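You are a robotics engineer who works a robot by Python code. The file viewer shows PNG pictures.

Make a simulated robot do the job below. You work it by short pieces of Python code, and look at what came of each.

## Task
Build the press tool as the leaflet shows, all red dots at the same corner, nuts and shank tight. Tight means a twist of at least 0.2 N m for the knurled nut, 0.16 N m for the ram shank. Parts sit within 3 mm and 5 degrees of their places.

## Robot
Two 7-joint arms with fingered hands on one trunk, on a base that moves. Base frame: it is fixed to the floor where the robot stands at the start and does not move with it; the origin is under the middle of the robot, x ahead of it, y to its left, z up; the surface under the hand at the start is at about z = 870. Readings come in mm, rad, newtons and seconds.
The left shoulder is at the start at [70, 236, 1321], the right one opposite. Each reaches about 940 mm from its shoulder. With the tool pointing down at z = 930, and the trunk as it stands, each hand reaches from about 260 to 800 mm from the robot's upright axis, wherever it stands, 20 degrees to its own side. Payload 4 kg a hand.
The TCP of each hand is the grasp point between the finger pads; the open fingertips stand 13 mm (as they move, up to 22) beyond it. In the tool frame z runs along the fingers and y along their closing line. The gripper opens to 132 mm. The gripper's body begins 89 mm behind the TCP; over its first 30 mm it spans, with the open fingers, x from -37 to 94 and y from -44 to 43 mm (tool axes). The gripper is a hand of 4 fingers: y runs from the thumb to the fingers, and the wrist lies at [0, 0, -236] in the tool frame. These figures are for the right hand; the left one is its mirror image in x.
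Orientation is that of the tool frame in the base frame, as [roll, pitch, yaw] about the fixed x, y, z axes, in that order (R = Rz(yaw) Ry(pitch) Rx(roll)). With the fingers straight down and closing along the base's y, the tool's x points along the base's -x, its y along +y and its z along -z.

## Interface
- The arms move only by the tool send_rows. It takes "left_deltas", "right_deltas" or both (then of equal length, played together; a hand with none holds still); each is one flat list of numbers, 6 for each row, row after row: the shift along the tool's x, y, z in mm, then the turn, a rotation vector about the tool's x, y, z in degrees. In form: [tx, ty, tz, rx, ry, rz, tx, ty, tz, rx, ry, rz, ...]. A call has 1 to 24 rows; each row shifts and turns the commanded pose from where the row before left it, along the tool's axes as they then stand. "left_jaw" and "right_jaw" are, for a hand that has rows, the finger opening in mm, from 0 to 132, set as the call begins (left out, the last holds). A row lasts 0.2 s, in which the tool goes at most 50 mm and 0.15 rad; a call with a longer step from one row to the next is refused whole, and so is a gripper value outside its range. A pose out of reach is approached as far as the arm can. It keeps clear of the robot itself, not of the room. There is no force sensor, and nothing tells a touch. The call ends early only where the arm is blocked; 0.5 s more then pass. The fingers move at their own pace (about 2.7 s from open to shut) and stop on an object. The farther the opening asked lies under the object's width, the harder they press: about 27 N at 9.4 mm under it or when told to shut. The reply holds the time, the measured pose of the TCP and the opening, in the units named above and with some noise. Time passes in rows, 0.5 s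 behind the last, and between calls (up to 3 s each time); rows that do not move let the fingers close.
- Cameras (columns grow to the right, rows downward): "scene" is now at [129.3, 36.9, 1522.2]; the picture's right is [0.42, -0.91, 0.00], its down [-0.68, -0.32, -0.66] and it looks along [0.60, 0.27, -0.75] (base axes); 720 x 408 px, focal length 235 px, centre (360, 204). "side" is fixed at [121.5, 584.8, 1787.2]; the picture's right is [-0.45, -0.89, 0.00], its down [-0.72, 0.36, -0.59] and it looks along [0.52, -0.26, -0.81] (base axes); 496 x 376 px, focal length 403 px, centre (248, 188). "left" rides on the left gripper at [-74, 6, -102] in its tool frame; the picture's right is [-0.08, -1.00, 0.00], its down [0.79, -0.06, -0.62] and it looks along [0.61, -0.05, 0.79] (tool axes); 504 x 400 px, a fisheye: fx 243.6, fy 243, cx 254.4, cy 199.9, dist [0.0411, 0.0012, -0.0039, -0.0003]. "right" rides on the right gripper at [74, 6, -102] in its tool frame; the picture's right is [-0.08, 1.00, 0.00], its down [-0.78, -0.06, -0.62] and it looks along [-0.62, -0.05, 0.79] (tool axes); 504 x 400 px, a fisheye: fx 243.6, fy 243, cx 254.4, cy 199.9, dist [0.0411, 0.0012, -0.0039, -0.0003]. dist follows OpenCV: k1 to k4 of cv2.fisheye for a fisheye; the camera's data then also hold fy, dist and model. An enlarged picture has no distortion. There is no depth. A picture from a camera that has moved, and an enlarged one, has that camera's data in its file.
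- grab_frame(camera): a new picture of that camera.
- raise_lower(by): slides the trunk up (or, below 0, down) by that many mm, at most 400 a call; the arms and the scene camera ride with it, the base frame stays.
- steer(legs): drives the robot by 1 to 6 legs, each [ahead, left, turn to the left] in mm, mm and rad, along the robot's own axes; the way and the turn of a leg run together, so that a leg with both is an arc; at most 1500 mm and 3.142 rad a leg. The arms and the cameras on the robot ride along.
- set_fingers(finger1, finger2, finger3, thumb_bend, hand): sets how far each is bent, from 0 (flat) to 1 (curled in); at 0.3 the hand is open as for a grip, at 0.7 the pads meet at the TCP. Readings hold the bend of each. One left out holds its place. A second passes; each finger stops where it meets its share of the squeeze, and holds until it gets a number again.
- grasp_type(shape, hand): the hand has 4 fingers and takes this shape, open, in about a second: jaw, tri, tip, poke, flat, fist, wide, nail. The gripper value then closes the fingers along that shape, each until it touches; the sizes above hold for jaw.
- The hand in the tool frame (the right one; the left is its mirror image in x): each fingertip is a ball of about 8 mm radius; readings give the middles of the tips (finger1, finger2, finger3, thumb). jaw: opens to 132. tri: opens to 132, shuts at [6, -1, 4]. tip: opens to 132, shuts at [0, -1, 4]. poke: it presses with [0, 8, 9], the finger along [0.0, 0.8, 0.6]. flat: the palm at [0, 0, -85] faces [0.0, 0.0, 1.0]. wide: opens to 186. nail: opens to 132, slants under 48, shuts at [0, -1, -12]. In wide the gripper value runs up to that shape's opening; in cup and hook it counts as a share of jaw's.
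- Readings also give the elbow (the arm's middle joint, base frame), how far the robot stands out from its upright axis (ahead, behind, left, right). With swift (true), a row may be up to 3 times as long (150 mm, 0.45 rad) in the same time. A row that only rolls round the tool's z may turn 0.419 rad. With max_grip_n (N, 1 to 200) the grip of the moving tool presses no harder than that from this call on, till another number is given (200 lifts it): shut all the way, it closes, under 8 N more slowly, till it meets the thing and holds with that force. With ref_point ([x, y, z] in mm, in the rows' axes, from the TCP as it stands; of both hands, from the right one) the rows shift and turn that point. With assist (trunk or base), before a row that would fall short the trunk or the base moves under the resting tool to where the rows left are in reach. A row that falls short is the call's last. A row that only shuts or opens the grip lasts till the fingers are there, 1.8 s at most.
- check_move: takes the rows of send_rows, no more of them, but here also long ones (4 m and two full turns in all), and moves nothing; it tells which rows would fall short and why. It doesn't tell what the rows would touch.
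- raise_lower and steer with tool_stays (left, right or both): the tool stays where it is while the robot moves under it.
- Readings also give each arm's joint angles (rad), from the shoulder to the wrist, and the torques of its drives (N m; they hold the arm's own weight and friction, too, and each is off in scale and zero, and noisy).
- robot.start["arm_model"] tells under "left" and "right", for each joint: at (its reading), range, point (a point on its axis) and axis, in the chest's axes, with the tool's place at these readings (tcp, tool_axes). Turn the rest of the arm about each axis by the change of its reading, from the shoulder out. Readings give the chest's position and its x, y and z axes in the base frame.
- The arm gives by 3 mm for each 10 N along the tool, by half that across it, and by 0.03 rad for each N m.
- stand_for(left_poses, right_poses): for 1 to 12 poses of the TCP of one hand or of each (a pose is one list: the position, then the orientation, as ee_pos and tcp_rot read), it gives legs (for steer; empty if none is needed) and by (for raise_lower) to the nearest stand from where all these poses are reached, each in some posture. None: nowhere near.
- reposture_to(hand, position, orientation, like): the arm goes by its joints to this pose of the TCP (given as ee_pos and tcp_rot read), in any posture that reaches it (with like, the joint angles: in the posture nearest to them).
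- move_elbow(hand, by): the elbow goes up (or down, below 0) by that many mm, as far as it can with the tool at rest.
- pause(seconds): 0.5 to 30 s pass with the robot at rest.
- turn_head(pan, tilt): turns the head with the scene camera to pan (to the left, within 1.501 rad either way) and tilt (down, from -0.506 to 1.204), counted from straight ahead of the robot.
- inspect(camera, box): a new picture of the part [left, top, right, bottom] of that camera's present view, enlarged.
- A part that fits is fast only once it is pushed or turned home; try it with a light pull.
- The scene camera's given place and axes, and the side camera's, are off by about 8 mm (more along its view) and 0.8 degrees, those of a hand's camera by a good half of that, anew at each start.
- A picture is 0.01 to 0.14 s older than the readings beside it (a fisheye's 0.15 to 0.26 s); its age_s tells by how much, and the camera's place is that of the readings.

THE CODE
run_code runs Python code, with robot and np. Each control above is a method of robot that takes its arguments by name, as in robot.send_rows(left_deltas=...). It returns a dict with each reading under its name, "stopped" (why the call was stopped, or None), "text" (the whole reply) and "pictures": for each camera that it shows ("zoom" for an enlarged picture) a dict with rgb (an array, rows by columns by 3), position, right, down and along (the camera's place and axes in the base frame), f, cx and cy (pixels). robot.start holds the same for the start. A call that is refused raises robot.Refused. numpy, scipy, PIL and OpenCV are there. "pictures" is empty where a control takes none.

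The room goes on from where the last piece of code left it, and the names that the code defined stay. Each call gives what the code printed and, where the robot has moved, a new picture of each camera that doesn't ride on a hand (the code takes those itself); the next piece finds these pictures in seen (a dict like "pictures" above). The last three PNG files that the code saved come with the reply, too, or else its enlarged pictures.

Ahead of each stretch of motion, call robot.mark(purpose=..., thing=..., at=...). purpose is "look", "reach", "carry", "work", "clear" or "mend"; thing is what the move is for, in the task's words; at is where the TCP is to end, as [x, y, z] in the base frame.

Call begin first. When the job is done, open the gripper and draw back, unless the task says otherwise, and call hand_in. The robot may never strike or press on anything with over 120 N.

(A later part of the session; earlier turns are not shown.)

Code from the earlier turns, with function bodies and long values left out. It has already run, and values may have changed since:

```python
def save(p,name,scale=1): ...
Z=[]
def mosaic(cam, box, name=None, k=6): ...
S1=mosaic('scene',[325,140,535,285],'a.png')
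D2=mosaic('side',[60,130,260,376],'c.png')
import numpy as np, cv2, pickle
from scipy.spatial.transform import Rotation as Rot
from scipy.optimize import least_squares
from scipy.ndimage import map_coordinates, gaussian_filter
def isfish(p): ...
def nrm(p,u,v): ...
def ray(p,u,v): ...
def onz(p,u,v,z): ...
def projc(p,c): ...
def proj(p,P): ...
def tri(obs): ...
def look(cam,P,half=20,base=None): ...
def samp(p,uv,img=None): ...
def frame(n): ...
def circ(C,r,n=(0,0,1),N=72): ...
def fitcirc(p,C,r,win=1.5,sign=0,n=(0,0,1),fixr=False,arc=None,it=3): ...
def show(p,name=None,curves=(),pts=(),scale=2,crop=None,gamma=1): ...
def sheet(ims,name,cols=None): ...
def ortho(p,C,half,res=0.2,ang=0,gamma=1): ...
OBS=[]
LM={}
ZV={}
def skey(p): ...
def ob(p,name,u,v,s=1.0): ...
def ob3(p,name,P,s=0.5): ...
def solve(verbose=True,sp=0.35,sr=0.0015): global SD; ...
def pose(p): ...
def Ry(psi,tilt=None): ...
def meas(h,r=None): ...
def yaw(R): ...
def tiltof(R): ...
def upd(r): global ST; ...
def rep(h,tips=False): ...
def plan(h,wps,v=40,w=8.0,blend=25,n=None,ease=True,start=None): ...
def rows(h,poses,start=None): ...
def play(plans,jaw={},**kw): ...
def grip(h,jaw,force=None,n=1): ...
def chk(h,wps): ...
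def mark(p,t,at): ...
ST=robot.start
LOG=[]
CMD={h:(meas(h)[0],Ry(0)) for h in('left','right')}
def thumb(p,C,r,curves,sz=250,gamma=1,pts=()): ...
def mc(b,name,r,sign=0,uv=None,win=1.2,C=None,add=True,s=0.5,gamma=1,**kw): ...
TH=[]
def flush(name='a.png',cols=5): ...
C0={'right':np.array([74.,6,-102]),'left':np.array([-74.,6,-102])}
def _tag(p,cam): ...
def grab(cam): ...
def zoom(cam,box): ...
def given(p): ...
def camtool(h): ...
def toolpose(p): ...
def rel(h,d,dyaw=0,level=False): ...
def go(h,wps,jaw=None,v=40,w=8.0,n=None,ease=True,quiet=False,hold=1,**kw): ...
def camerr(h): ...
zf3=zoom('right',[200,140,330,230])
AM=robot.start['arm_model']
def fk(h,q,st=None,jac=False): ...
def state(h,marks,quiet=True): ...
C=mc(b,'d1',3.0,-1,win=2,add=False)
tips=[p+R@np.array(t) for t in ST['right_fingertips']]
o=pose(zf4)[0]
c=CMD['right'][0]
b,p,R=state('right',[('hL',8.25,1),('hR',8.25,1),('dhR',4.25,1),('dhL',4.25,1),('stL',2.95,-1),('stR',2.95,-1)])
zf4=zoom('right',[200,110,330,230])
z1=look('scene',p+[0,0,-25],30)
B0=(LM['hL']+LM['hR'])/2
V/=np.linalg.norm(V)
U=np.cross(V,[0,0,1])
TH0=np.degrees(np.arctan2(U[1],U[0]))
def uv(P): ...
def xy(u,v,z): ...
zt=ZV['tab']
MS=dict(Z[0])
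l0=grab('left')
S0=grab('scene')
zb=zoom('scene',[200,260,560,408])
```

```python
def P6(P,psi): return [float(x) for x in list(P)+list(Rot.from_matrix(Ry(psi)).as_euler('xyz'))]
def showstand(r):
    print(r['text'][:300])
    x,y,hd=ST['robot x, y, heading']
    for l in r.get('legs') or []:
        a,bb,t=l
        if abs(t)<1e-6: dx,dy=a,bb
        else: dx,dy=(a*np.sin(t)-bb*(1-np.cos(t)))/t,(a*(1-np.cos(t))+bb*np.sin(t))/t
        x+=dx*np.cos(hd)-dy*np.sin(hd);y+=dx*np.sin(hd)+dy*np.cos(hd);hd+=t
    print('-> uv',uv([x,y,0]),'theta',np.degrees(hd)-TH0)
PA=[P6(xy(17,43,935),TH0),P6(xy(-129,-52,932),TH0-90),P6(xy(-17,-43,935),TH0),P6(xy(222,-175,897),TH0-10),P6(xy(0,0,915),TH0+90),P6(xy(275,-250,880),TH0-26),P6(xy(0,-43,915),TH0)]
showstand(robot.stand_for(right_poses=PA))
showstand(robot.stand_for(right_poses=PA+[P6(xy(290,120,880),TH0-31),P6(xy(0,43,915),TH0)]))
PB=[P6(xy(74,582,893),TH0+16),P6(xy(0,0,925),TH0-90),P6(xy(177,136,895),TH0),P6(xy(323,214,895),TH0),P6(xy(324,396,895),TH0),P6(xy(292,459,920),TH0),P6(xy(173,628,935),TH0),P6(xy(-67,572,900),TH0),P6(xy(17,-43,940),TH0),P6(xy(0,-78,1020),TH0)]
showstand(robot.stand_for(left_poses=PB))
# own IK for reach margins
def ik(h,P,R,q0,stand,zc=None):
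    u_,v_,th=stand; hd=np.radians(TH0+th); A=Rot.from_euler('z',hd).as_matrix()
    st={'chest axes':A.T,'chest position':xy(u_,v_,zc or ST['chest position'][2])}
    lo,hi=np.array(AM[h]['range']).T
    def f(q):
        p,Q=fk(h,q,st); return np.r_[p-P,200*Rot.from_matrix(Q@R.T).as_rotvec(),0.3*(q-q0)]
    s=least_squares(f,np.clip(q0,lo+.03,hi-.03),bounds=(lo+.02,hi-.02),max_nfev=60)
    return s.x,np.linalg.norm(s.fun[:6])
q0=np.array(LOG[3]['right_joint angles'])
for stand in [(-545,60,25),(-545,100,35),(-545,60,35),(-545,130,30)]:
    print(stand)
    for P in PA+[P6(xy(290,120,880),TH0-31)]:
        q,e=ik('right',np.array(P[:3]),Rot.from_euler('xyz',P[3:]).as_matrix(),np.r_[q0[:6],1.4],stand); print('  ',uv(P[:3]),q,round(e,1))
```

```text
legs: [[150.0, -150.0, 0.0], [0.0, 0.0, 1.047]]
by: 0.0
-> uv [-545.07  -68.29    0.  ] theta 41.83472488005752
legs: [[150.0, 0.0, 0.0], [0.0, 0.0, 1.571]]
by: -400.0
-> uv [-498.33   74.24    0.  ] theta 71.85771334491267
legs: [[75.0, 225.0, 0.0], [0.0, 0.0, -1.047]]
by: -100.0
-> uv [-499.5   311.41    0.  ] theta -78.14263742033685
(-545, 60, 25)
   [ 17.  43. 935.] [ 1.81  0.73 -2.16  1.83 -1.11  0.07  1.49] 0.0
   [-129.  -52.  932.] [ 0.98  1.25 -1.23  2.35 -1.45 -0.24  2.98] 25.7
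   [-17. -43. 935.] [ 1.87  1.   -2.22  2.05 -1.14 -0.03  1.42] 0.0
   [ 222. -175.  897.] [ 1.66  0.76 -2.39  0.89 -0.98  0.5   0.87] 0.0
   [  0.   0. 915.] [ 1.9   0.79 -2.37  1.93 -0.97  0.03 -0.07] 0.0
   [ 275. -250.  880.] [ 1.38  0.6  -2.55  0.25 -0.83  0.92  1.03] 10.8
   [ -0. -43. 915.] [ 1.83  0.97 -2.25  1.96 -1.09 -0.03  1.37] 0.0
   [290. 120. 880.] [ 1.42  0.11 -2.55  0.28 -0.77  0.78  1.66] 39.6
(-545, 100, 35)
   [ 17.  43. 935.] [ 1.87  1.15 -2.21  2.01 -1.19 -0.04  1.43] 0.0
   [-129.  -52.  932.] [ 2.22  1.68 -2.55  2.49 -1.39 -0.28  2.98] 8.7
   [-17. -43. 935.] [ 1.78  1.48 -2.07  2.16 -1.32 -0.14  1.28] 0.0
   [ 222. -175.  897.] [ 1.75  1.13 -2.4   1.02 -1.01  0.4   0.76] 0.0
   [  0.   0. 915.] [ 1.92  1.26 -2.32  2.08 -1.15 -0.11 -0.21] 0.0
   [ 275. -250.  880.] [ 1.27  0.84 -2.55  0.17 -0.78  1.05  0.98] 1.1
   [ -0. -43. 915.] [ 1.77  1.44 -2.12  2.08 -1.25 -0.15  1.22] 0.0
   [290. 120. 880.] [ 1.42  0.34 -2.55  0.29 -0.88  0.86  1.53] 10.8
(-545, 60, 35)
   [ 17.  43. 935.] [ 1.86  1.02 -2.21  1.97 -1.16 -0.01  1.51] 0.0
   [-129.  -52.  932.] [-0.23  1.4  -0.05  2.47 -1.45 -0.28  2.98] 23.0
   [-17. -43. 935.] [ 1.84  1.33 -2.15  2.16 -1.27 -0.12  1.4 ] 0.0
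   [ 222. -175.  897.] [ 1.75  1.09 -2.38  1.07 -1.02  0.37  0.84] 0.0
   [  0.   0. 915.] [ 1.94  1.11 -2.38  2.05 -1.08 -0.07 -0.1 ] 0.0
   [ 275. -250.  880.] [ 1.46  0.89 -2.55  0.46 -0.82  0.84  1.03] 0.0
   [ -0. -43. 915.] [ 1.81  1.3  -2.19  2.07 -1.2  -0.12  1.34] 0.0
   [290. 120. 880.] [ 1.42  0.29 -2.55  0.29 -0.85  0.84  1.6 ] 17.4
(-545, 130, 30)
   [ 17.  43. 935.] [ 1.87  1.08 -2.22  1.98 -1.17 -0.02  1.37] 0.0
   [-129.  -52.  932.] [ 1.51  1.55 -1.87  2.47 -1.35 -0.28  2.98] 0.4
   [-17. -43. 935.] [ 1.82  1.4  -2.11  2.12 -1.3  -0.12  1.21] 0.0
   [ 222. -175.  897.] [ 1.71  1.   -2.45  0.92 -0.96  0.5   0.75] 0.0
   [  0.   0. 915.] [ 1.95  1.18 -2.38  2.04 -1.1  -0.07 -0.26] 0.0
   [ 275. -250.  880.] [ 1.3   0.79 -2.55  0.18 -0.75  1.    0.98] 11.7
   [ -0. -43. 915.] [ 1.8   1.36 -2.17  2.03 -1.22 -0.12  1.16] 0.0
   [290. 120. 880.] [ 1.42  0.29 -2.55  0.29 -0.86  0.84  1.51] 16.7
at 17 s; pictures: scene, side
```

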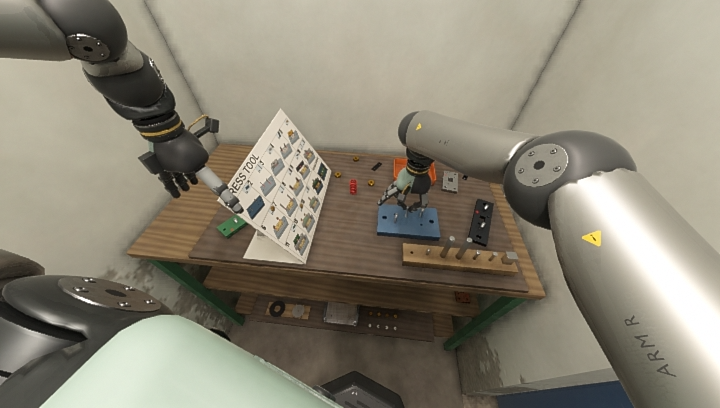

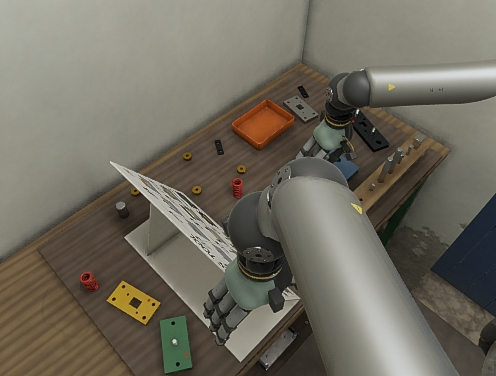

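```python
D0=grab('side')
def vline(o1,o2):
    A=[];bb=[]
    for p_,u_,v_ in (o1,o2):
        d=ray(p_,u_,v_);o=pose(p_)[0];n=np.array([-d[1],d[0]]);A.append(n);bb.append(n@o[:2])
    return np.r_[np.linalg.solve(A,bb),0]
print('back right corner',uv(vline((S0,575,8),(D0,310,5))))
for q in [(770,440),(785,565),(745,440),(125,365),(90,390)]: print('floor',q,uv(onz(zb,q[0]/1.5,q[1]/1.5,0)))
print('back left corner dir',[uv(onz(S0,200,110,z_)) for z_ in (900,1000,1100)], 'table left',uv(onz(S0,128,253,877)),uv(onz(S0,222,143,877)))
for z_ in (100,150,200,250): print('shelf',uv(onz(zb,700/1.5,412/1.5,z_)),uv(onz(zb,152/1.5,350/1.5,z_)))
def elbow(h,q,stand,zc):
    m=AM[h];T=np.eye(4)
    for i in range(3):
        a=T[:3,:3]@np.array(m['axis'][i]);a/=np.linalg.norm(a);pt=T[:3,:3]@np.array(m['point'][i])+T[:3,3];Q=Rot.from_rotvec(a*(q[i]-m['at'][i])).as_matrix();M=np.eye(4);M[:3,:3]=Q;M[:3,3]=pt-Q@pt;T=M@T
    e=T[:3,:3]@np.array(m['point'][3])+T[:3,3]
    return uv(xy(stand[0],stand[1],zc)+Rot.from_euler('z',TH0+stand[2],degrees=True).apply(e))
PA[1]=P6(xy(-129,-52,932),TH0-80);PA[5]=P6(xy(275,-250,878),TH0-26)
for stand,zc in [((-535,40,20),1322),((-535,40,20),1222),((-535,60,28),1262),((-535,0,20),1262),((-535,100,35),1222)]:
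    print(stand,zc)
    for P in [PA[i] for i in (0,1,3,5)]+[P6(xy(290,120,878),TH0-31)]:
        q,e=ik('right',np.array(P[:3]),Rot.from_euler('xyz',P[3:]).as_matrix(),np.r_[q0[:6],1.4],stand,zc); print('  ',uv(P[:3]),q,round(e,1),elbow('right',q,stand,zc).round())
```

```text
back right corner [ 398.34 -392.31    0.  ]
floor (770, 440) [-183.65 -407.53    0.  ]
floor (785, 565) [-367.87 -402.81    0.  ]
floor (745, 440) [-188.68 -360.98    0.  ]
floor (125, 365) [-190.29  845.17    0.  ]
floor (90, 390) [-240.2   893.11    0.  ]
back left corner dir [array([ 645.77, 1116.91,  900.  ]), array([ 464.17,  957.4 , 1000.  ]), array([ 282.56,  797.9 , 1100.  ])] table left [-206.51  866.81  877.  ] [391.5  869.11 877.  ]
shelf [-173.65 -256.12  100.  ] [-180.29  758.21  100.  ]
shelf [-185.03 -243.28  150.  ] [-191.44  735.59  150.  ]
shelf [-196.41 -230.43  200.  ] [-202.58  712.98  200.  ]
shelf [-207.79 -217.59  250.  ] [-213.73  690.37  250.  ]
(-535, 40, 20) 1322
   [ 17.  43. 935.] [ 1.78  0.56 -2.12  1.75 -1.12  0.1   1.52] 0.0 [ -48. -206. 1369.]
   [-129.  -52.  932.] [ 1.32  1.01 -1.58  2.31 -1.45 -0.22  2.98] 16.0 [-103. -351. 1268.]
   [ 222. -175.  897.] [ 1.64  0.6  -2.37  0.85 -0.99  0.52  0.91] 0.0 [ -47. -225. 1320.]
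   [ 275. -250.  878.] [ 1.4   0.47 -2.55  0.27 -0.85  0.88  1.06] 12.4 [ -51. -188. 1243.]
   [290. 120. 878.] [ 1.42 -0.01 -2.55  0.28 -0.74  0.74  1.7 ] 50.7 [ -78.  -22. 1245.]
(-535, 40, 20) 1222
   [ 17.  43. 935.] [ 1.95  0.59 -2.03  1.82 -1.27  0.25  1.54] 0.0 [ -62. -222. 1321.]
   [-129.  -52.  932.] [ 1.76  1.07 -1.71  2.39 -1.45  0.14  2.98] 31.1 [-111. -366. 1253.]
   [ 222. -175.  897.] [ 1.86  0.64 -2.39  0.96 -1.15  0.55  0.87] 0.0 [ -56. -240. 1281.]
   [ 275. -250.  878.] [ 1.61  0.5  -2.55  0.35 -1.11  0.88  0.87] 8.6 [ -43. -192. 1208.]
   [290. 120. 878.] [ 1.6  -0.01 -2.55  0.34 -0.9   0.84  1.63] 42.1 [ -71.  -20. 1204.]
(-535, 60, 28) 1262
   [ 17.  43. 935.] [ 1.94  0.85 -2.12  1.97 -1.24  0.12  1.56] 0.0 [ -39. -221. 1336.]
   [-129.  -52.  932.] [ 1.62  1.34 -1.71  2.49 -1.45 -0.01  2.98] 22.8 [-111. -357. 1262.]
   [ 222. -175.  897.] [ 1.86  0.93 -2.37  1.09 -1.13  0.4   0.84] 0.0 [ -43. -248. 1303.]
   [ 275. -250.  878.] [ 1.59  0.73 -2.55  0.45 -1.03  0.84  0.9 ] 0.0 [ -22. -184. 1240.]
   [290. 120. 878.] [ 1.54  0.16 -2.55  0.33 -0.94  0.84  1.56] 22.2 [ -42.   12. 1224.]
(-535, 0, 20) 1262
   [ 17.  43. 935.] [ 1.86  0.48 -2.03  1.72 -1.21  0.2   1.57] 0.0 [ -50. -219. 1338.]
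   [-129.  -52.  932.] [ 1.53  0.95 -1.6   2.29 -1.45  0.01  2.98] 36.3 [ -85. -368. 1250.]
   [ 222. -175.  897.] [ 1.76  0.57 -2.36  0.93 -1.09  0.52  0.95] 0.0 [ -48. -255. 1298.]
   [ 275. -250.  878.] [ 1.54  0.43 -2.55  0.33 -1.03  0.88  1.  ] 6.8 [ -43. -210. 1224.]
   [290. 120. 878.] [ 1.52 -0.06 -2.55  0.31 -0.8   0.78  1.73] 53.6 [ -80.  -46. 1219.]
(-535, 100, 35) 1222
   [ 17.  43. 935.] [ 2.07  1.2  -2.08  2.12 -1.45  0.13  1.5 ] 0.0 [ -48. -231. 1280.]
   [-129.  -52.  932.] [ 2.48  1.37 -2.55  2.49 -1.45  0.18  2.98] 48.5 [ -90. -288. 1274.]
   [ 222. -175.  897.] [ 2.    1.24 -2.29  1.12 -1.36  0.25  0.65] 0.0 [ -51. -242. 1259.]
   [ 275. -250.  878.] [ 1.73  0.99 -2.55  0.5  -1.17  0.76  0.7 ] 0.0 [ -12. -165. 1228.]
   [290. 120. 878.] [ 1.62  0.36 -2.55  0.38 -1.14  0.89  1.36] 1.1 [ -11.   50. 1212.]
at 17 s; pictures: none, as the robot has not moved
```

```python
lib7=r'''
def upd(r):
    global ST
    if 'right_ee_pos' in r: ST=r; LOG.append({k:v for k,v in r.items() if k not in('pictures','text')})
    r['short']=[(k,v) for k,v in r.items() if 'out of reach' in k or 'block' in k or 'short' in k]
    if r.get('stopped') or r['short']: print('STOPPED:',r.get('stopped'),r['short'])
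    return r
def sync(*hs):
    for h in hs or ('left','right'): CMD[h]=meas(h)
class Short(Exception): pass
def play(plans,jaw={},**kw):
    N=max(len(v) for v in plans.values())
    plans={h:list(v)+[v[-1]]*(N-len(v)) for h,v in plans.items()}
    k=0;nch=-(-N//24);step=24
    while k<N:
        a=dict(kw)
        for h,v in plans.items():
            a[h+'_deltas']=rows(h,v[k:k+step])
            if jaw.get(h) is not None and k==0: a[h+'_jaw']=float(jaw[h])
        r=upd(robot.send_rows(**a))
        for h,v in plans.items(): CMD[h]=v[min(k+step,N)-1]
        if r.get('stopped') or r['short']:
            for h in plans: rep(h,True)
            sync(*plans); raise Short()
        k+=step
    return r
def stand():
    x,y,hd=ST['robot x, y, heading']; q=uv([x,y,0]); return np.array([q[0],q[1],np.degrees(hd)-TH0])
def leg(u_,v_,th,frm=None):
    s=stand() if frm is None else np.array(frm,float); t=np.radians(th-s[2]); a=np.radians(s[2])+t/2
    d=np.array([u_-s[0],v_-s[1]]); k=1 if abs(t)<1e-6 else (t/2)/np.sin(t/2)
    return [float(k*(d[0]*np.cos(a)+d[1]*np.sin(a))),float(k*(-d[0]*np.sin(a)+d[1]*np.cos(a))),float(t)]
def drive(u_,v_,th,stay=None):
    kw={'tool_stays':stay} if stay else {}
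    old={h:meas(h) for h in ('left','right')}
    r=upd(robot.steer(legs=[leg(u_,v_,th)],**kw)); sync(); print('stand',stand(),[(h,meas(h)[0]-old[h][0],uv(ST[h+'_elbow']).round()) for h in old]); return r
def reach(h,wps,stand_=None,zc=None):
    "own IK along a path: joint angles, misfit and elbow"
    q=np.array(ST[h+'_joint angles']); s=stand() if stand_ is None else stand_; zc=zc or ST['chest position'][2]
    for P,o in wps:
        q,e=ik(h,np.array(P,float),Ry(o) if np.isscalar(o) else o,q,s,zc); print('  ',uv(P).round(),q,'miss %.1f'%e,'elbow',elbow(h,q,s,zc).round())
'''
open('lib7.py','w').write(lib7); exec(lib7); sync()
reach('right',[(xy(17,43,935),TH0),(xy(-60,0,980),TH0-45),(xy(-129,-52,932),TH0-90),(xy(-17,-43,935),TH0)],(-585,121,-3))
print(leg(-585,121,-3))
mark('carry','dowel',[650,131,955])
r=drive(-585,121,-3,'both'); rep('right',True); rep('left')
```

```text
[ 17.  43. 935.] [ 1.87 -0.03 -2.47  1.28 -0.75  0.52  1.35] miss 0.0 elbow [-190. -105. 1402.]
   [-60.  -0. 980.] [ 1.99  0.24 -2.3   1.71 -0.91  0.33  2.16] miss 0.0 elbow [-211. -195. 1444.]
   [-129.  -52.  932.] [ 1.76  0.53 -2.09  1.93 -1.12  0.01  2.88] miss 0.0 elbow [-227. -287. 1369.]
   [-17. -43. 935.] [ 1.87  0.26 -2.35  1.51 -0.89  0.33  1.2 ] miss 0.0 elbow [-201. -204. 1403.]
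[55.0732660122553, 10.306717774301076, 0.2644864316171764]
stand [-583.66  120.53   -3.03] [('left', array([-2. ,  0.6, -0.5]), array([-452.,  595., 1566.])), ('right', array([0.5, 2.1, 0. ]), array([-198., -167., 1433.]))]
right t 19.5 pos [630.2  93.8 980.1] yaw -2.61 tilt [-0.26  0.01] | meas-cmd [0. 0. 0.] [0. 0. 0.] | w 3.3 q [ 1.96  0.15 -2.31  1.51 -0.92  0.42  1.66]
  tips [[22.7, 83.5, 1.8], [-0.3, 9.1, 4.6], [-22.7, 84.3, 1.8], [0.6, -10.0, 2.6]] bend [0.2, 0.7, 0.2, 0.69]
left t 19.5 pos [ 317.4  461.  1165.3] yaw 0.03 tilt [0.15 0.17] | meas-cmd [0. 0. 0.] [0. 0. 0.] | w 131.7 q [-0.05  2.35  0.17  2.31 -1.04  0.6  -2.41]
at 20 s; pictures: scene, side
```

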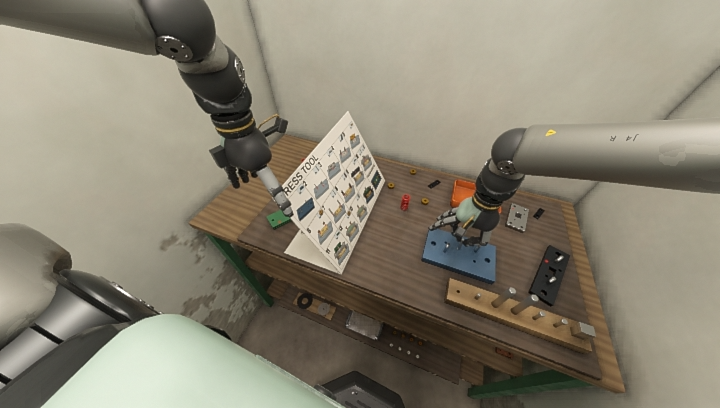

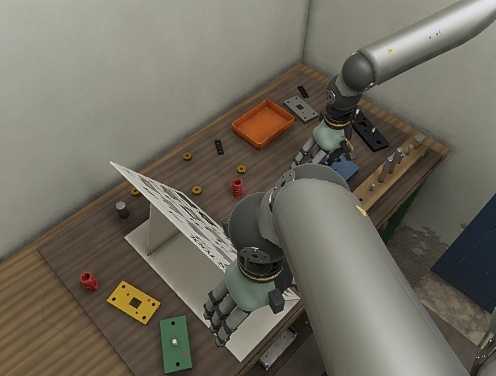

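```python
lib8=r'''
BM=[('hL',8.3,1),('hR',8.3,1),('dhR',4.3,1),('dhL',4.3,1),('stL',2.95,-1),('stR',2.95,-1)]
def mcs(b,marks,win=2.2,s=0.6,keep=False):
    "measure known circles that are in view; adds the good ones"
    out=[]
    h,w=b['rgb'].shape[:2]
    for n,r,sg in marks:
        u_,v_=proj(b,LM[n])[0]
        if not(8<u_<w-8 and 8<v_<h-8): continue
        if isfish(b) and np.hypot(u_-b['cx'],v_-b['cy'])>265: continue
        z=look(b['cam'],LM[n],r*1.5+4,b)
        C2,r2,e,inl=fitcirc(z,LM[n],r,win,sg)
        if inl<0.8: C2,r2,e,inl=fitcirc(z,C2,r,win*0.6,sg)
        ok=inl>(0.7 if isfish(b) else 0.55) and abs(r2-r)<0.25
        if ok:
            OBS[:]=[o for o in OBS if not(o['n']==n and o['k']==skey(z))]; ob3(z,n,C2,s)
        out.append('%s%s(%.1f,%.1f)'%('' if ok else '~',n,*(C2-LM[n])[:2]))
        if keep:
            im=thumb(z,C2,r2,[circ(C2,r2)],sz=160); cv2.putText(im,n,(3,15),0,0.5,(255,255,0),1); TH.append(im)
    print(b['cam'],' '.join(out))
def state(h,marks=(),others=()):
    b=grab(h); mcs(b,marks)
    for cam,mk in others: mcs(grab(cam),mk)
    solve(False); p,R=toolpose(b); pm,Rm=meas(h)
    print('true',p,'uv',uv(p),'true-read',p-pm,'rot',np.degrees(Rot.from_matrix(R@Rm.T).as_rotvec()),'cam',camtool(h)[0])
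    return b,p,R
def sil(p,A,B,r,n=25):
    "the two outline lines of a cylinder, and their outward directions"
    o=pose(p)[0]; a=(B-A)/np.linalg.norm(B-A); w=o-A; w=w-a*(w@a); D=np.linalg.norm(w); w/=D; s=np.cross(a,w)
    t=np.linspace(0,1,n)[:,None]; out=[]
    for sg in(1,-1):
        m=w*r/D+sg*s*np.sqrt(1-(r/D)**2); out.append((A+t*(B-A)+r*m,m))
    return out
def edges(p,A,B,r,win=1.2,n=25,sides=(0,1)):
    img=gaussian_filter(p['rgb'].astype(np.float32),(0.9,0.9,0)); res=[]
    for k,(L,m) in enumerate(sil(p,A,B,r,n)):
        if k not in sides: continue
        ss=np.linspace(-win,win,49); P=L[:,None,:]+ss[None,:,None]*m
        I=samp(p,proj(p,P.reshape(-1,3)).reshape(n,-1,2),img); g=np.linalg.norm(np.gradient(I,axis=1),axis=-1)
        g=g/np.maximum(g.max(1,keepdims=True),0.7); t=np.linspace(0,1,n); best=(-1,0,0)
        for i in range(1,48):
            for j in range(1,48):
                sc=g[np.arange(n),np.round(i+(j-i)*t).astype(int)].mean()
                if sc>best[0]: best=(sc,i,j)
        res.append((L[0]+ss[best[1]]*m,L[-1]+ss[best[2]]*m,best[0],k))
    return res
def fitcyl(views,A,B,r,prior=3.0,win=1.5,rs=0.02,it=3):
    "views: (picture, t0, t1[, sides]) share of the axis A->B in view. moves A and B across the axis"
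    A=np.array(A,float);B=np.array(B,float);A0,B0_=A.copy(),B.copy();r0=r
    for k in range(it):
        E=[]
        for vw in views:
            p,t0,t1=vw[:3]; o=pose(p)[0]
            for e0,e1,sc,sd in edges(p,A+t0*(B-A),A+t1*(B-A),r,win,sides=vw[3] if len(vw)>3 else (0,1)):
                for e in(e0,e1): E.append((o,(e-o)/np.linalg.norm(e-o),max(np.linalg.norm(e-o)/p['f']*0.5,0.04),sc))
        a,b_=frame(B-A)
        def f(x):
            A1=A+x[0]*a+x[1]*b_;B1=B+x[2]*a+x[3]*b_;ax=(B1-A1)/np.linalg.norm(B1-A1);out=[]
            for o,d,s,sc in E:
                nn=np.cross(ax,d);nn/=np.linalg.norm(nn);out.append((abs((A1-o)@nn)-x[4])/s)
            pr=np.broadcast_to(prior,2)
            return np.r_[out,(A1-A0)/pr[0],(B1-B0_)/pr[1],(x[4]-r0)/rs]
        s=least_squares(f,[0,0,0,0,r],loss='soft_l1',f_scale=2);x=s.x
        A=A+x[0]*a+x[1]*b_;B=B+x[2]*a+x[3]*b_;r=x[4];win=max(win*0.6,0.5)
    print('cyl r %.2f'%r,'res',s.fun[:len(E)].round(1),'score',np.round([e[3] for e in E[::2]],2))
    return A,B
def cylc(p,A,B,r): return [L for L,m in sil(p,A,B,r,2)]
'''
open('lib8.py','w').write(lib8); exec(lib8)
b,p,R=state('right',BM,[('scene',BM+[('p1',6.7,-1),('p2',6.7,-1),('khN',8.25,1),('khF',8.25,1),('die3',4.25,1),('die4',4.25,1)])])
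zh=look('right',[p+[0,0,8],p+[0,0,-45]],8); zs=look('scene',p+[0,0,-20],10)
T,rt,e,inl=fitcirc(zh,p+R@[1.1,0,-4.5],3.05,1.5,-1); print('top',R.T@(T-p),rt,inl)
A,B=fitcyl([(zh,.35,.85),(zs,.35,.9)],T,T+[0,0,-46],4.0,prior=(0.5,3),win=2.2,rs=0.1)
print(R.T@(A-p),R.T@(B-p))
i1=show(zh,None,curves=cylc(zh,A,B,4)+[circ(B,3,B-A),circ(A,3,B-A)],scale=1.6,crop=(200,0,600,806))
uc=proj(zs,(A+B)/2)[0]*7
i2=show(zs,None,curves=cylc(zs,A,B,4)+[circ(B,3,B-A),circ(A,3,B-A)],scale=7,crop=(int(uc[0]-250),int(uc[1]-400),int(uc[0]+250),int(uc[1]+400)))
sheet([i1,i2],'a.png')
```

```text
right hL(-0.2,-1.5) hR(0.0,-1.1) dhR(-0.1,-1.0) dhL(-0.3,-1.3) stL(-0.3,-1.0) ~stR(-0.8,1.2)
scene hL(0.3,-1.2) hR(0.4,-1.0) dhR(0.3,-1.0) dhL(0.3,-1.1) stL(0.4,-1.0) ~stR(5.3,-3.4) p1(0.7,-1.0) p2(0.3,-1.1) ~khN(0.3,-0.9) ~khF(0.3,-0.9) ~die3(0.1,-0.6) ~die4(0.0,-0.8)
true [630.22  94.29 980.59] uv [-13.12  14.37 980.59] true-read [0.02 0.49 0.49] rot [0.12 0.08 0.09] cam [ 63.39   1.36 -87.94]
top [ 0.69  0.09 -4.5 ] 3.0821696466445183 0.8777777777777778
cyl r 3.94 res [-0.5  1.1 -0.8  0.5 -1.5 -1.8  0.7  1. ] score [0.88 0.77 0.45 0.92]
[ 0.29 -0.16 -4.61] [ 1.07 -3.38 42.18]
at 20 s; pictures: a.png
```

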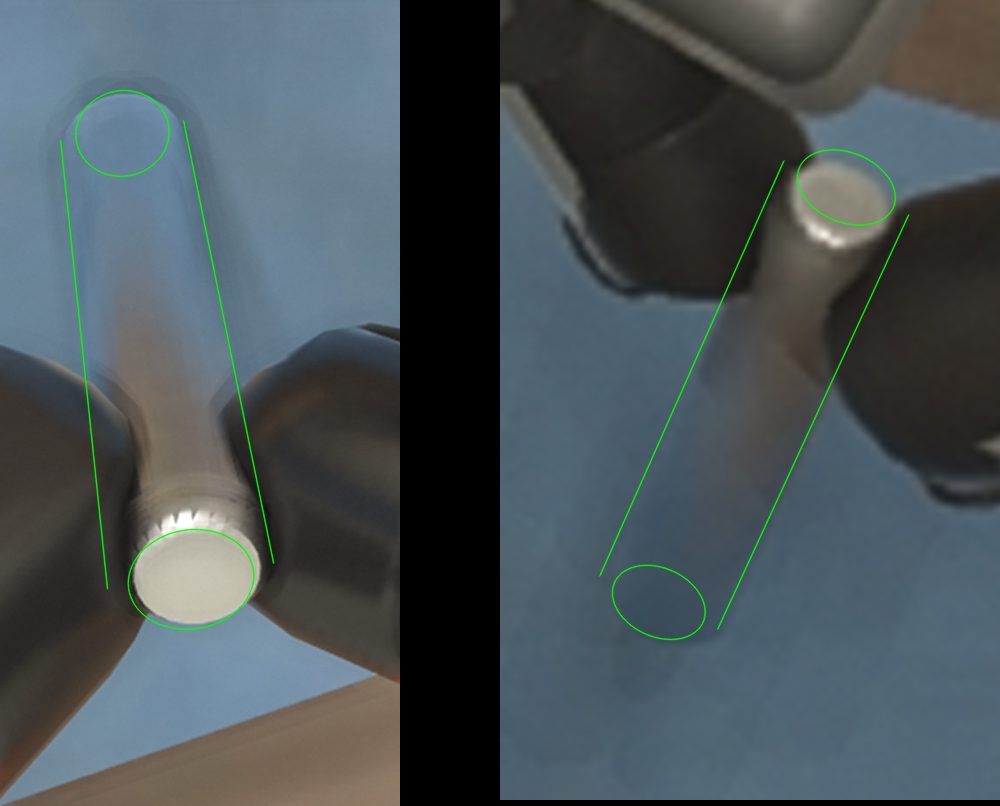

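```python
lib9=r'''
def align(a,b):
    a=np.array(a,float)/np.linalg.norm(a);b=np.array(b,float)/np.linalg.norm(b);c=np.cross(a,b);s=np.linalg.norm(c)
    return np.eye(3) if s<1e-9 else Rot.from_rotvec(c/s*np.arctan2(s,a@b)).as_matrix()
def placepose(tip,axis,target,psi):
    R=Ry(psi); R=align(R@np.array(axis,float),[0,0,-1])@R
    return np.array(target,float)-R@np.array(tip,float),R
def crop(p,C,scale,w,h,**kw):
    uc=proj(p,C)[0]*scale; x0=int(np.clip(uc[0]-w/2,0,max(p['rgb'].shape[1]*scale-w,0)));y0=int(np.clip(uc[1]-h/2,0,max(p['rgb'].shape[0]*scale-h,0)))
    im=show(p,None,scale=scale,crop=(x0,y0,x0+w,y0+h),**kw); CR.append((p,scale,x0,y0)); del CR[:-6]; return im
CR=[]
def px(k,u,v):
    p,s,x0,y0=CR[k]; return (p,(u+x0)/s,(v+y0)/s)
def stretch(im,lo=1,hi=99):
    a,b=np.percentile(im,[lo,hi]); return np.clip((im.astype(float)-a)/(b-a)*255,0,255).astype(np.uint8)
def enh(p,C,half):
    "copy of p with the contrast stretched round C"
    uv_=proj(p,circ(C,half,pose(p)[0]-C));lo=np.maximum(uv_.min(0),0).astype(int);hi=uv_.max(0).astype(int)
    w=p['rgb'][lo[1]:hi[1],lo[0]:hi[0]].astype(float);a,b=np.percentile(w.mean(-1),[1,99]);m=w.mean((0,1));m=m-m.mean()
    q=dict(p);q['rgb']=np.clip((gaussian_filter(p['rgb'].astype(float),(.6,.6,0))-m*0.8-a+6)/(b-a+12)*255,0,255).astype(np.uint8);return q
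'''
open('lib9.py','w').write(lib9); exec(lib9)
Ts,_,_,inl=fitcirc(zs,T+[0,0,-1],3.05,1.2,-1)
T2,err=tri([(zh,*proj(zh,T)[0]),(zs,*proj(zs,Ts)[0])]); print('top tri',R.T@(T2-p),err,inl)
top=np.array([0.2,0.1,-4.0]); tip=np.array([0.6,-3.3,42.5]); ax=tip-top
sync('right')
P1,R1=placepose(tip,ax,LM['dhL']+[0,0,7],55)
print(P1,tiltof(R1))
go('right',[(P1+[0,0,24],R1,20),(P1,R1,10)],hold=3)
b,p,R=state('right',BM,[('scene',BM+[('p1',6.7,-1),('p2',6.7,-1)])])
A,B=p+R@top,p+R@tip
zh=look('right',[A,B,LM['dhL']],8); zs=look('scene',B,10)
A,B=fitcyl([(zh,.35,.88),(zs,.45,.88)],A,B,4.0,prior=(0.3,3),win=1.5,rs=0.03)
print(R.T@(A-p),R.T@(B-p),'tip-hole',B-LM['dhL'])
cv=[circ(B,3,B-A),circ(A,3,B-A),circ(LM['dhL'],4.3)]
sheet([crop(enh(zh,B,8),B,2.5,450,700,curves=cylc(zh,A,B,4)+cv),crop(enh(zs,B,8),B+[0,0,12],7,500,700,curves=cylc(zs,A,B,4)+cv)],'a.png')
```

```text
top tri [-6.15  0.01  4.71] [0.09, 0.09] 0.6222222222222222
[649.99 130.96 955.68] [2.8  3.14]
right t 22.6 pos [649.9 132.  955. ] yaw 54.97 tilt [2.89 3.12] | meas-cmd [-0.09  1.04 -0.68] [ 0.09 -0.02 -0.06] | w 3.3 q [ 1.81  0.1  -2.24  1.25 -0.97  0.48  0.53]
right hL(0.9,-0.5) hR(0.9,-0.9) dhR(0.8,-0.8) ~dhL(1.0,-0.5) stL(0.7,-0.2) stR(0.9,-0.6)
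scene ~hL(-0.4,-1.1) hR(0.2,-0.5) dhR(0.3,-0.4) ~dhL(0.3,-0.5) ~stL(-2.0,-0.6) stR(0.1,-0.4) p1(0.4,-0.4) p2(0.2,-0.5)
true [649.5  132.23 954.72] uv [ 17.03  44.42 954.72] true-read [-0.4   0.23 -0.28] rot [0.09 0.04 0.24] cam [ 63.34   1.66 -87.89]
cyl r 4.38 res [ 1.3  0.6  2.   0.5 -1.9 -0.3 -1.5 -2.1] score [0.95 0.95 0.77 0.35]
[ 0.59 -0.5  -4.05] [ 2.04 -3.27 42.49] tip-hole [-1.75  0.24  6.14]
at 23 s; pictures: scene, side, a.png
```

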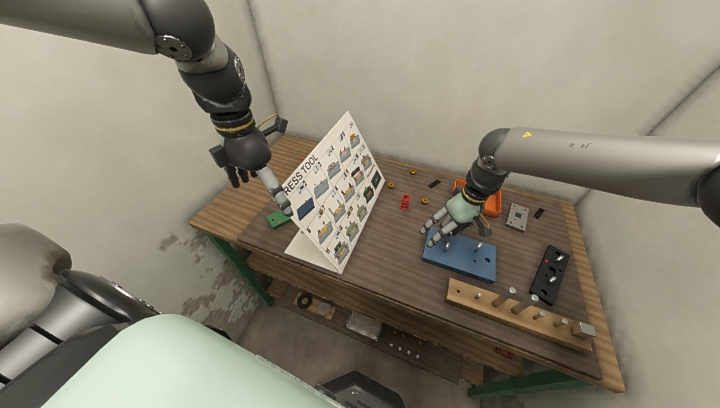

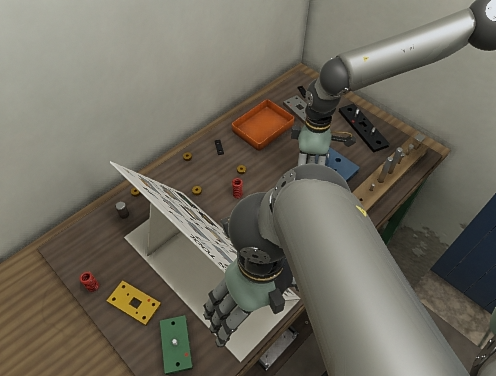

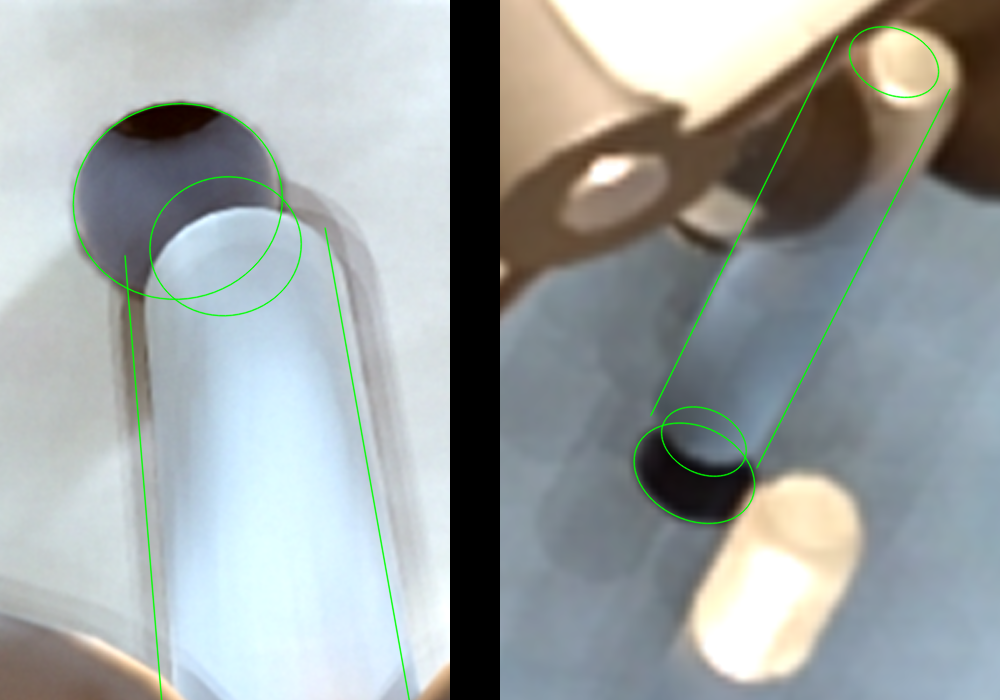

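```python
lib10=r'''
def revres(p,u,v,B,a,prof):
    "signed miss (mm) of a ray against a turned body; B its lower end, a its axis upward, prof (height, radius)"
    o=pose(p)[0];d=ray(p,u,v);prof=np.array(prof,float);s=np.concatenate([np.linspace(prof[i,0],prof[i+1,0],25) for i in range(len(prof)-1)]);r=np.concatenate([np.linspace(prof[i,1],prof[i+1,1],25) for i in range(len(prof)-1)])
    C=B+s[:,None]*a;t=((C-o)@a)/(d@a);H=o+t[:,None]*d;e=np.linalg.norm(H-C,axis=1)-r;k=np.argmin(e)
    if 0<k<len(e)-1 and abs(r[k-1]-r[k+1])<1e-9:
        nn=np.cross(a,d);return abs((B-o)@nn)/np.linalg.norm(nn)-r[k]
    return e[k]
def fitrev(pts,tops,A,B,prof,sL=3,sA=2):
    "outline points and picked centres of the upper end; prof(L) gives the profile"
    A0=np.array(A,float);B0_=np.array(B,float);L0=np.linalg.norm(A0-B0_)
    def f(x):
        A,B=x[:3],x[3:];L=np.linalg.norm(A-B);a=(A-B)/L;out=[]
        for p,u,v in pts: out.append(revres(p,u,v,B,a,prof(L))/(0.1 if p['cam'] in C0 else 0.25))
        for p,u,v in tops:
            d=ray(p,u,v);w=A-pose(p)[0];out+=list((w-d*(w@d))/(0.1 if p['cam'] in C0 else 0.25))
        return np.r_[out,(L-L0)/sL,(A-A0)/sA,(B-B0_)/5]
    s=least_squares(f,np.r_[A0,B0_],loss='soft_l1',f_scale=2,diff_step=1e-5);sd=np.sqrt(np.diag(np.linalg.inv(s.jac.T@s.jac)))
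    print('rev L %.2f'%np.linalg.norm(s.x[:3]-s.x[3:]),'res',s.fun[:-7].round(1),'sd',sd.round(2));return s.x[:3],s.x[3:]
def revc(p,A,B,prof):
    L=np.linalg.norm(A-B);a=(A-B)/L;pr=prof(L);return [circ(B+h*a,r,a) for h,r in pr[:3]]+cylc(p,B+pr[2][0]*a,B+pr[3][0]*a,pr[2][1])
DOW=lambda L:[(0,2.6),(.4,3.1),(2,4),(L-2,4),(L-.4,3.1),(L,2.6)]
'''
open('lib10.py','w').write(lib10); exec(lib10)
Th,_,_,inl=fitcirc(zh,p+R@top,3.05,1.5,-1,n=-R@ax); print(inl,R.T@(Th-p))
pts=[px(-2,*q) for q in [(147,290),(160,250),(180,231),(215,212),(250,207),(290,212),(316,229),(335,290),(156,450),(362,450),(168,640),(396,620)]]+[px(-1,q[0]-500,q[1]) for q in [(668,432),(679,454),(705,466),(735,464),(760,440),(850,270)]]
tops=[(zh,*proj(zh,Th)[0]),px(-1,412,60)]
A,B=fitrev(pts,tops,p+R@top,p+R@tip,DOW)
print(R.T@(A-p),R.T@(B-p),'tip-hole',B-LM['dhL'],'lean',np.degrees((A-B)[:2]/46))
cv=[circ(LM['dhL'],4.3)]
sheet([crop(enh(zh,B,8),B,2.5,450,500,curves=revc(zh,A,B,DOW)+cv),crop(enh(zs,B,8),B+[0,0,18],7,500,560,curves=revc(zs,A,B,DOW)+cv)],'a.png')
```

```text
0.9 [ 0.32 -0.1  -4.02]
rev L 47.59 res [-1.7 -0.4 -1.  -0.7 -0.6  1.   0.7 -4.1 -1.3 -4.5 -0.6 -3.1 -2.6  1.   2.5  2.7  1.4 -1.2  1.1 -0.5  0.1 -0.5  1.  -0.4] sd [0.2  0.25 0.4  0.14 0.18 0.4 ]
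[ 1.66 -0.18 -5.86] [ 0.99 -2.74 41.66] tip-hole [-1.54  1.36  7.02] lean [ 0.18 -1.94]
at 23 s; pictures: a.png
```

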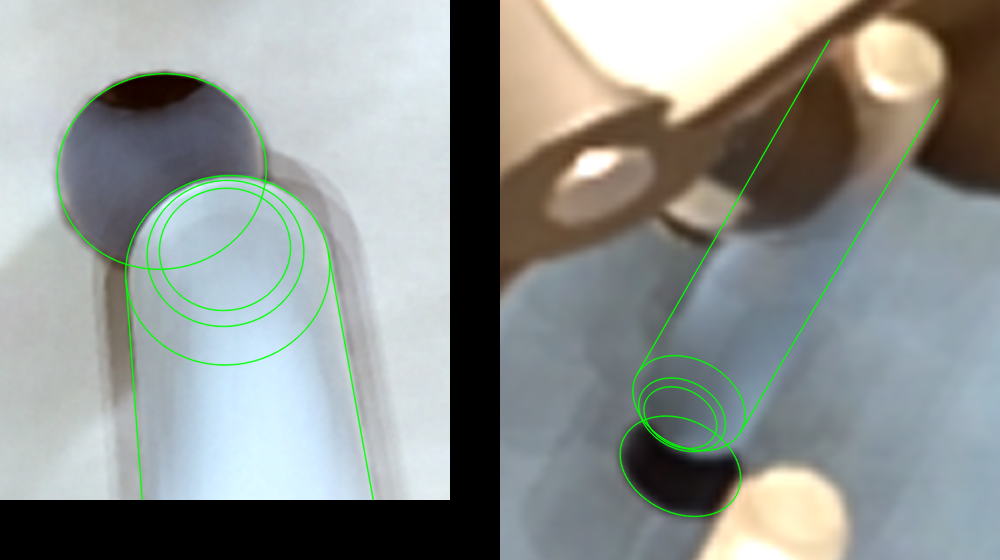

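```python
top=R.T@(A-p); tip=R.T@(B-p); top[0]=1.0; top[2]=-5.0
d=LM['dhL']+[0,0,2]-B
sync('right'); go('right',[(CMD['right'][0]+d,None,4)],hold=3)
b,p,R=state('right',BM,[('scene',BM+[('p1',6.7,-1),('p2',6.7,-1)])])
A,B=p+R@top,p+R@tip; print('tip-hole',B-LM['dhL'])
zh=look('right',[A,B,LM['dhL']],8); zs=look('scene',B,10)
sheet([crop(enh(zh,B,8),B,2.5,450,400,curves=revc(zh,A,B,DOW)[2:]+cv),crop(enh(zs,B,8),B+[0,0,8],7,500,400,curves=revc(zs,A,B,DOW)[2:]+cv)],'a.png')
```

```text
right t 23.7 pos [651.2 128.7 951. ] yaw 54.97 tilt [2.89 3.12] | meas-cmd [-0.24 -1.94  1.02] [0. 0. 0.] | w 3.3 q [ 1.81  0.1  -2.24  1.25 -0.96  0.48  0.52]
right hL(-0.0,-0.3) hR(0.3,-1.4) dhR(0.1,-1.2) ~dhL(1.0,0.1) stL(-0.2,-0.5) stR(0.5,-1.2)
scene ~hL(2.7,-2.8) hR(0.2,-0.3) dhR(0.2,-0.2) ~dhL(0.2,-0.4) ~stL(-2.1,-0.5) stR(0.2,-0.4) p1(0.3,-0.3) p2(0.1,-0.4)
true [651.28 129.33 950.23] uv [ 17.81  41.1  950.23] true-read [ 0.08  0.63 -0.77] rot [-0.03  0.16  0.08] cam [ 63.18   1.61 -87.88]
tip-hole [ 0.1  -1.42  2.37]
at 24 s; pictures: scene, side, a.png
```

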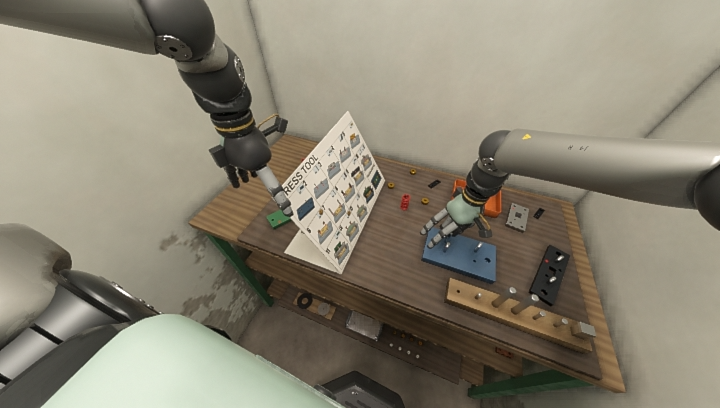

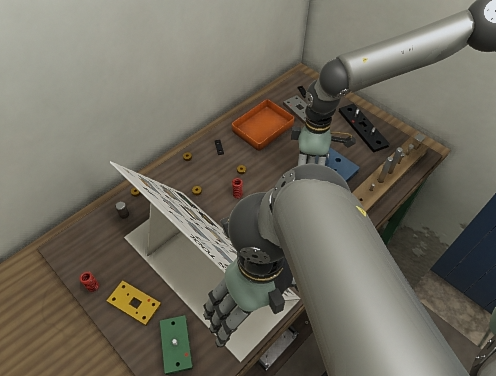

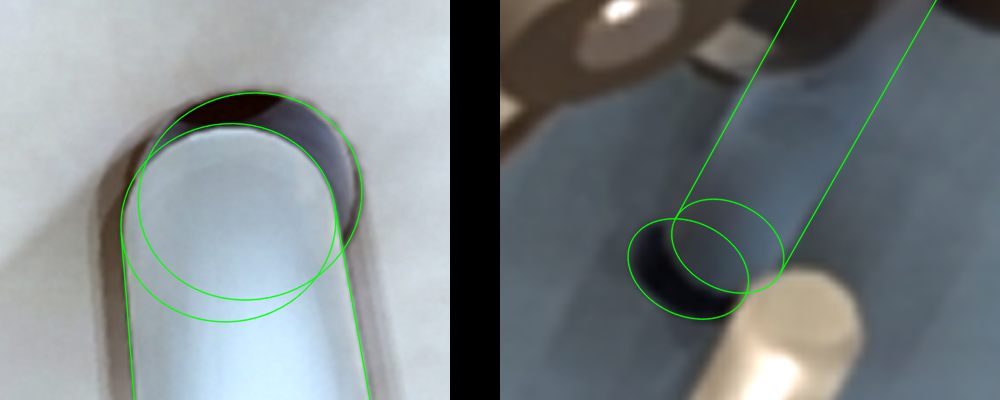

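```python
sync('right'); c=CMD['right'][0]
go('right',[(c+[-0.1,1.0,-0.8],None,1),(c+[-0.1,1.0,-6.5],None,2.5)],hold=2,ease=False)
b,p,R=state('right',BM)
A,B=p+R@top,p+R@tip; print('tip-hole',B-LM['dhL'], ST['right_joint torques'])
zh=look('right',[A,B,LM['dhL']],8); zs=look('scene',B,10)
sheet([crop(enh(zh,B,8),B+[0,0,18],1.5,450,600,curves=revc(zh,A,B,DOW)[2:]+cv+[circ(A,3)]),crop(enh(zs,B,8),B+[0,0,22],7,500,600,curves=revc(zs,A,B,DOW)[2:]+cv)],'a.png')
```

```text
right t 25.0 pos [650.5 131.2 943.4] yaw 54.97 tilt [2.89 3.12] | meas-cmd [-0.6  1.5 -1.1] [0. 0. 0.] | w 3.3 q [ 1.79  0.09 -2.24  1.24 -0.96  0.47  0.52]
right hL(-0.5,0.4) hR(-0.6,1.3) dhR(-0.5,1.1) ~dhL(-0.4,0.7) stL(-0.5,0.5) stR(-0.9,1.2)
true [650.85 130.5  944.05] uv [ 17.77  42.35 944.05] true-read [ 0.35 -0.7   0.65] rot [-0.07  0.11  0.07] cam [ 63.31   1.57 -87.9 ]
tip-hole [-0.18 -0.37 -3.75] [27.8, -0.73, 6.17, 0.44, -0.02, 0.27, 0.29]
at 25 s; pictures: scene, side, a.png
```

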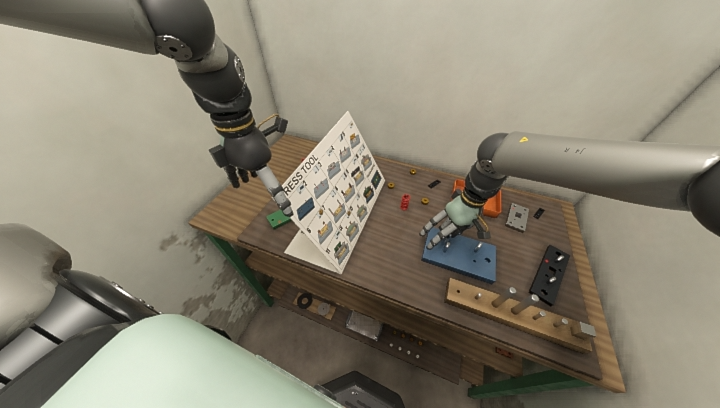

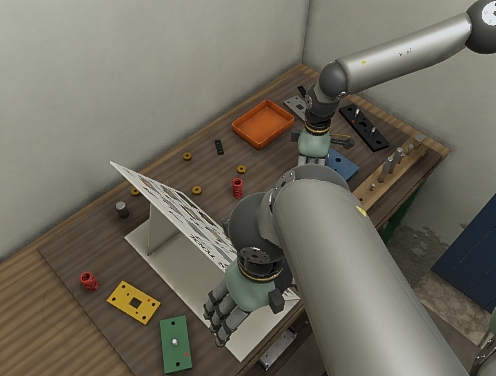

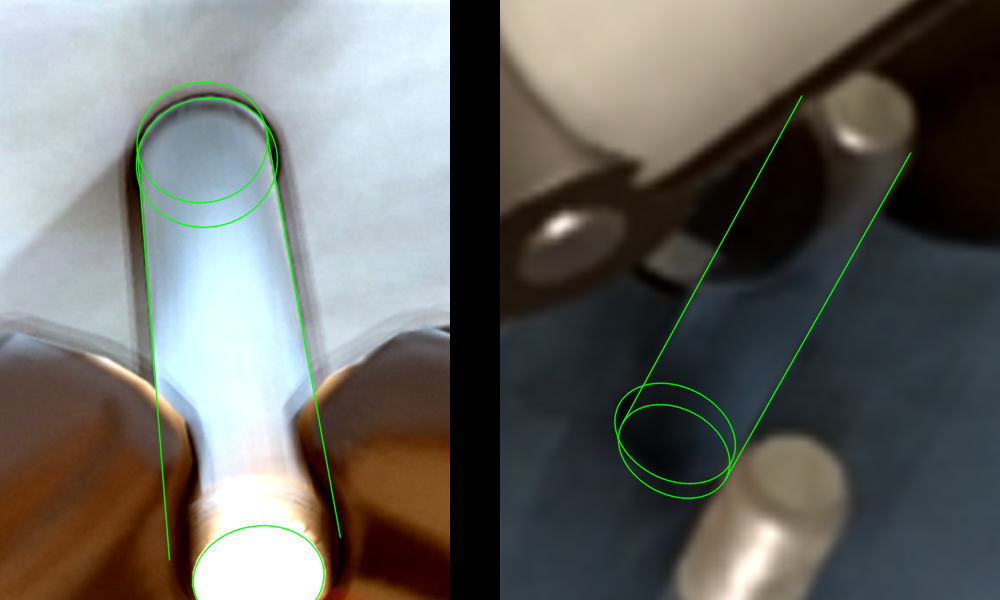

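```python
def force(h,ref):
    J=fk(h,ST[h+'_joint angles'],jac=True); dt=np.array(ST[h+'_joint torques'])-np.array(ref[h+'_joint torques'])
    return np.linalg.lstsq(J[:3].T,dt,rcond=None)[0]
ref=LOG[-1]
mark('work','dowel',[650.5,131,931])
go('right',[(CMD['right'][0]+[0,0,-13.5],None,3.5)],hold=2,ease=False); print('force',force('right',ref))
b,p,R=state('right',BM)
A,B=p+R@top,p+R@tip; print('tip-hole',B-LM['dhL'])
zh=look('right',[A,B,LM['dhL']],8); zs=look('scene',B,10)
sheet([crop(zh,B+[0,0,28],1.5,450,600,curves=revc(zh,A,B,DOW)[3:]+cv+[circ(A,3)]),crop(zs,B+[0,0,26],7,500,600,curves=revc(zs,A,B,DOW)[3:]+cv+[circ(A,3)])],'a.png')
```

```text
right t 26.7 pos [651.4 131.3 932.3] yaw 55.02 tilt [2.84 3.16] | meas-cmd [0.3 1.6 1.3] [-0.05  0.03  0.06] | w 4.2 q [ 1.74  0.1  -2.2   1.2  -1.    0.43  0.48]
force [-0.05  1.18 -4.05]
right hL(0.2,0.8) hR(0.5,-0.3) dhR(0.3,-0.1) ~dhL(0.5,0.6) stL(0.1,0.7) stR(0.8,-0.2)
true [651.28 131.18 931.53] uv [ 18.39  42.86 931.53] true-read [-0.12 -0.12 -0.77] rot [ 0.01  0.09 -0.02] cam [ 63.33   1.58 -87.9 ]
tip-hole [  0.3    0.31 -16.45]
at 27 s; pictures: scene, side, a.png
```

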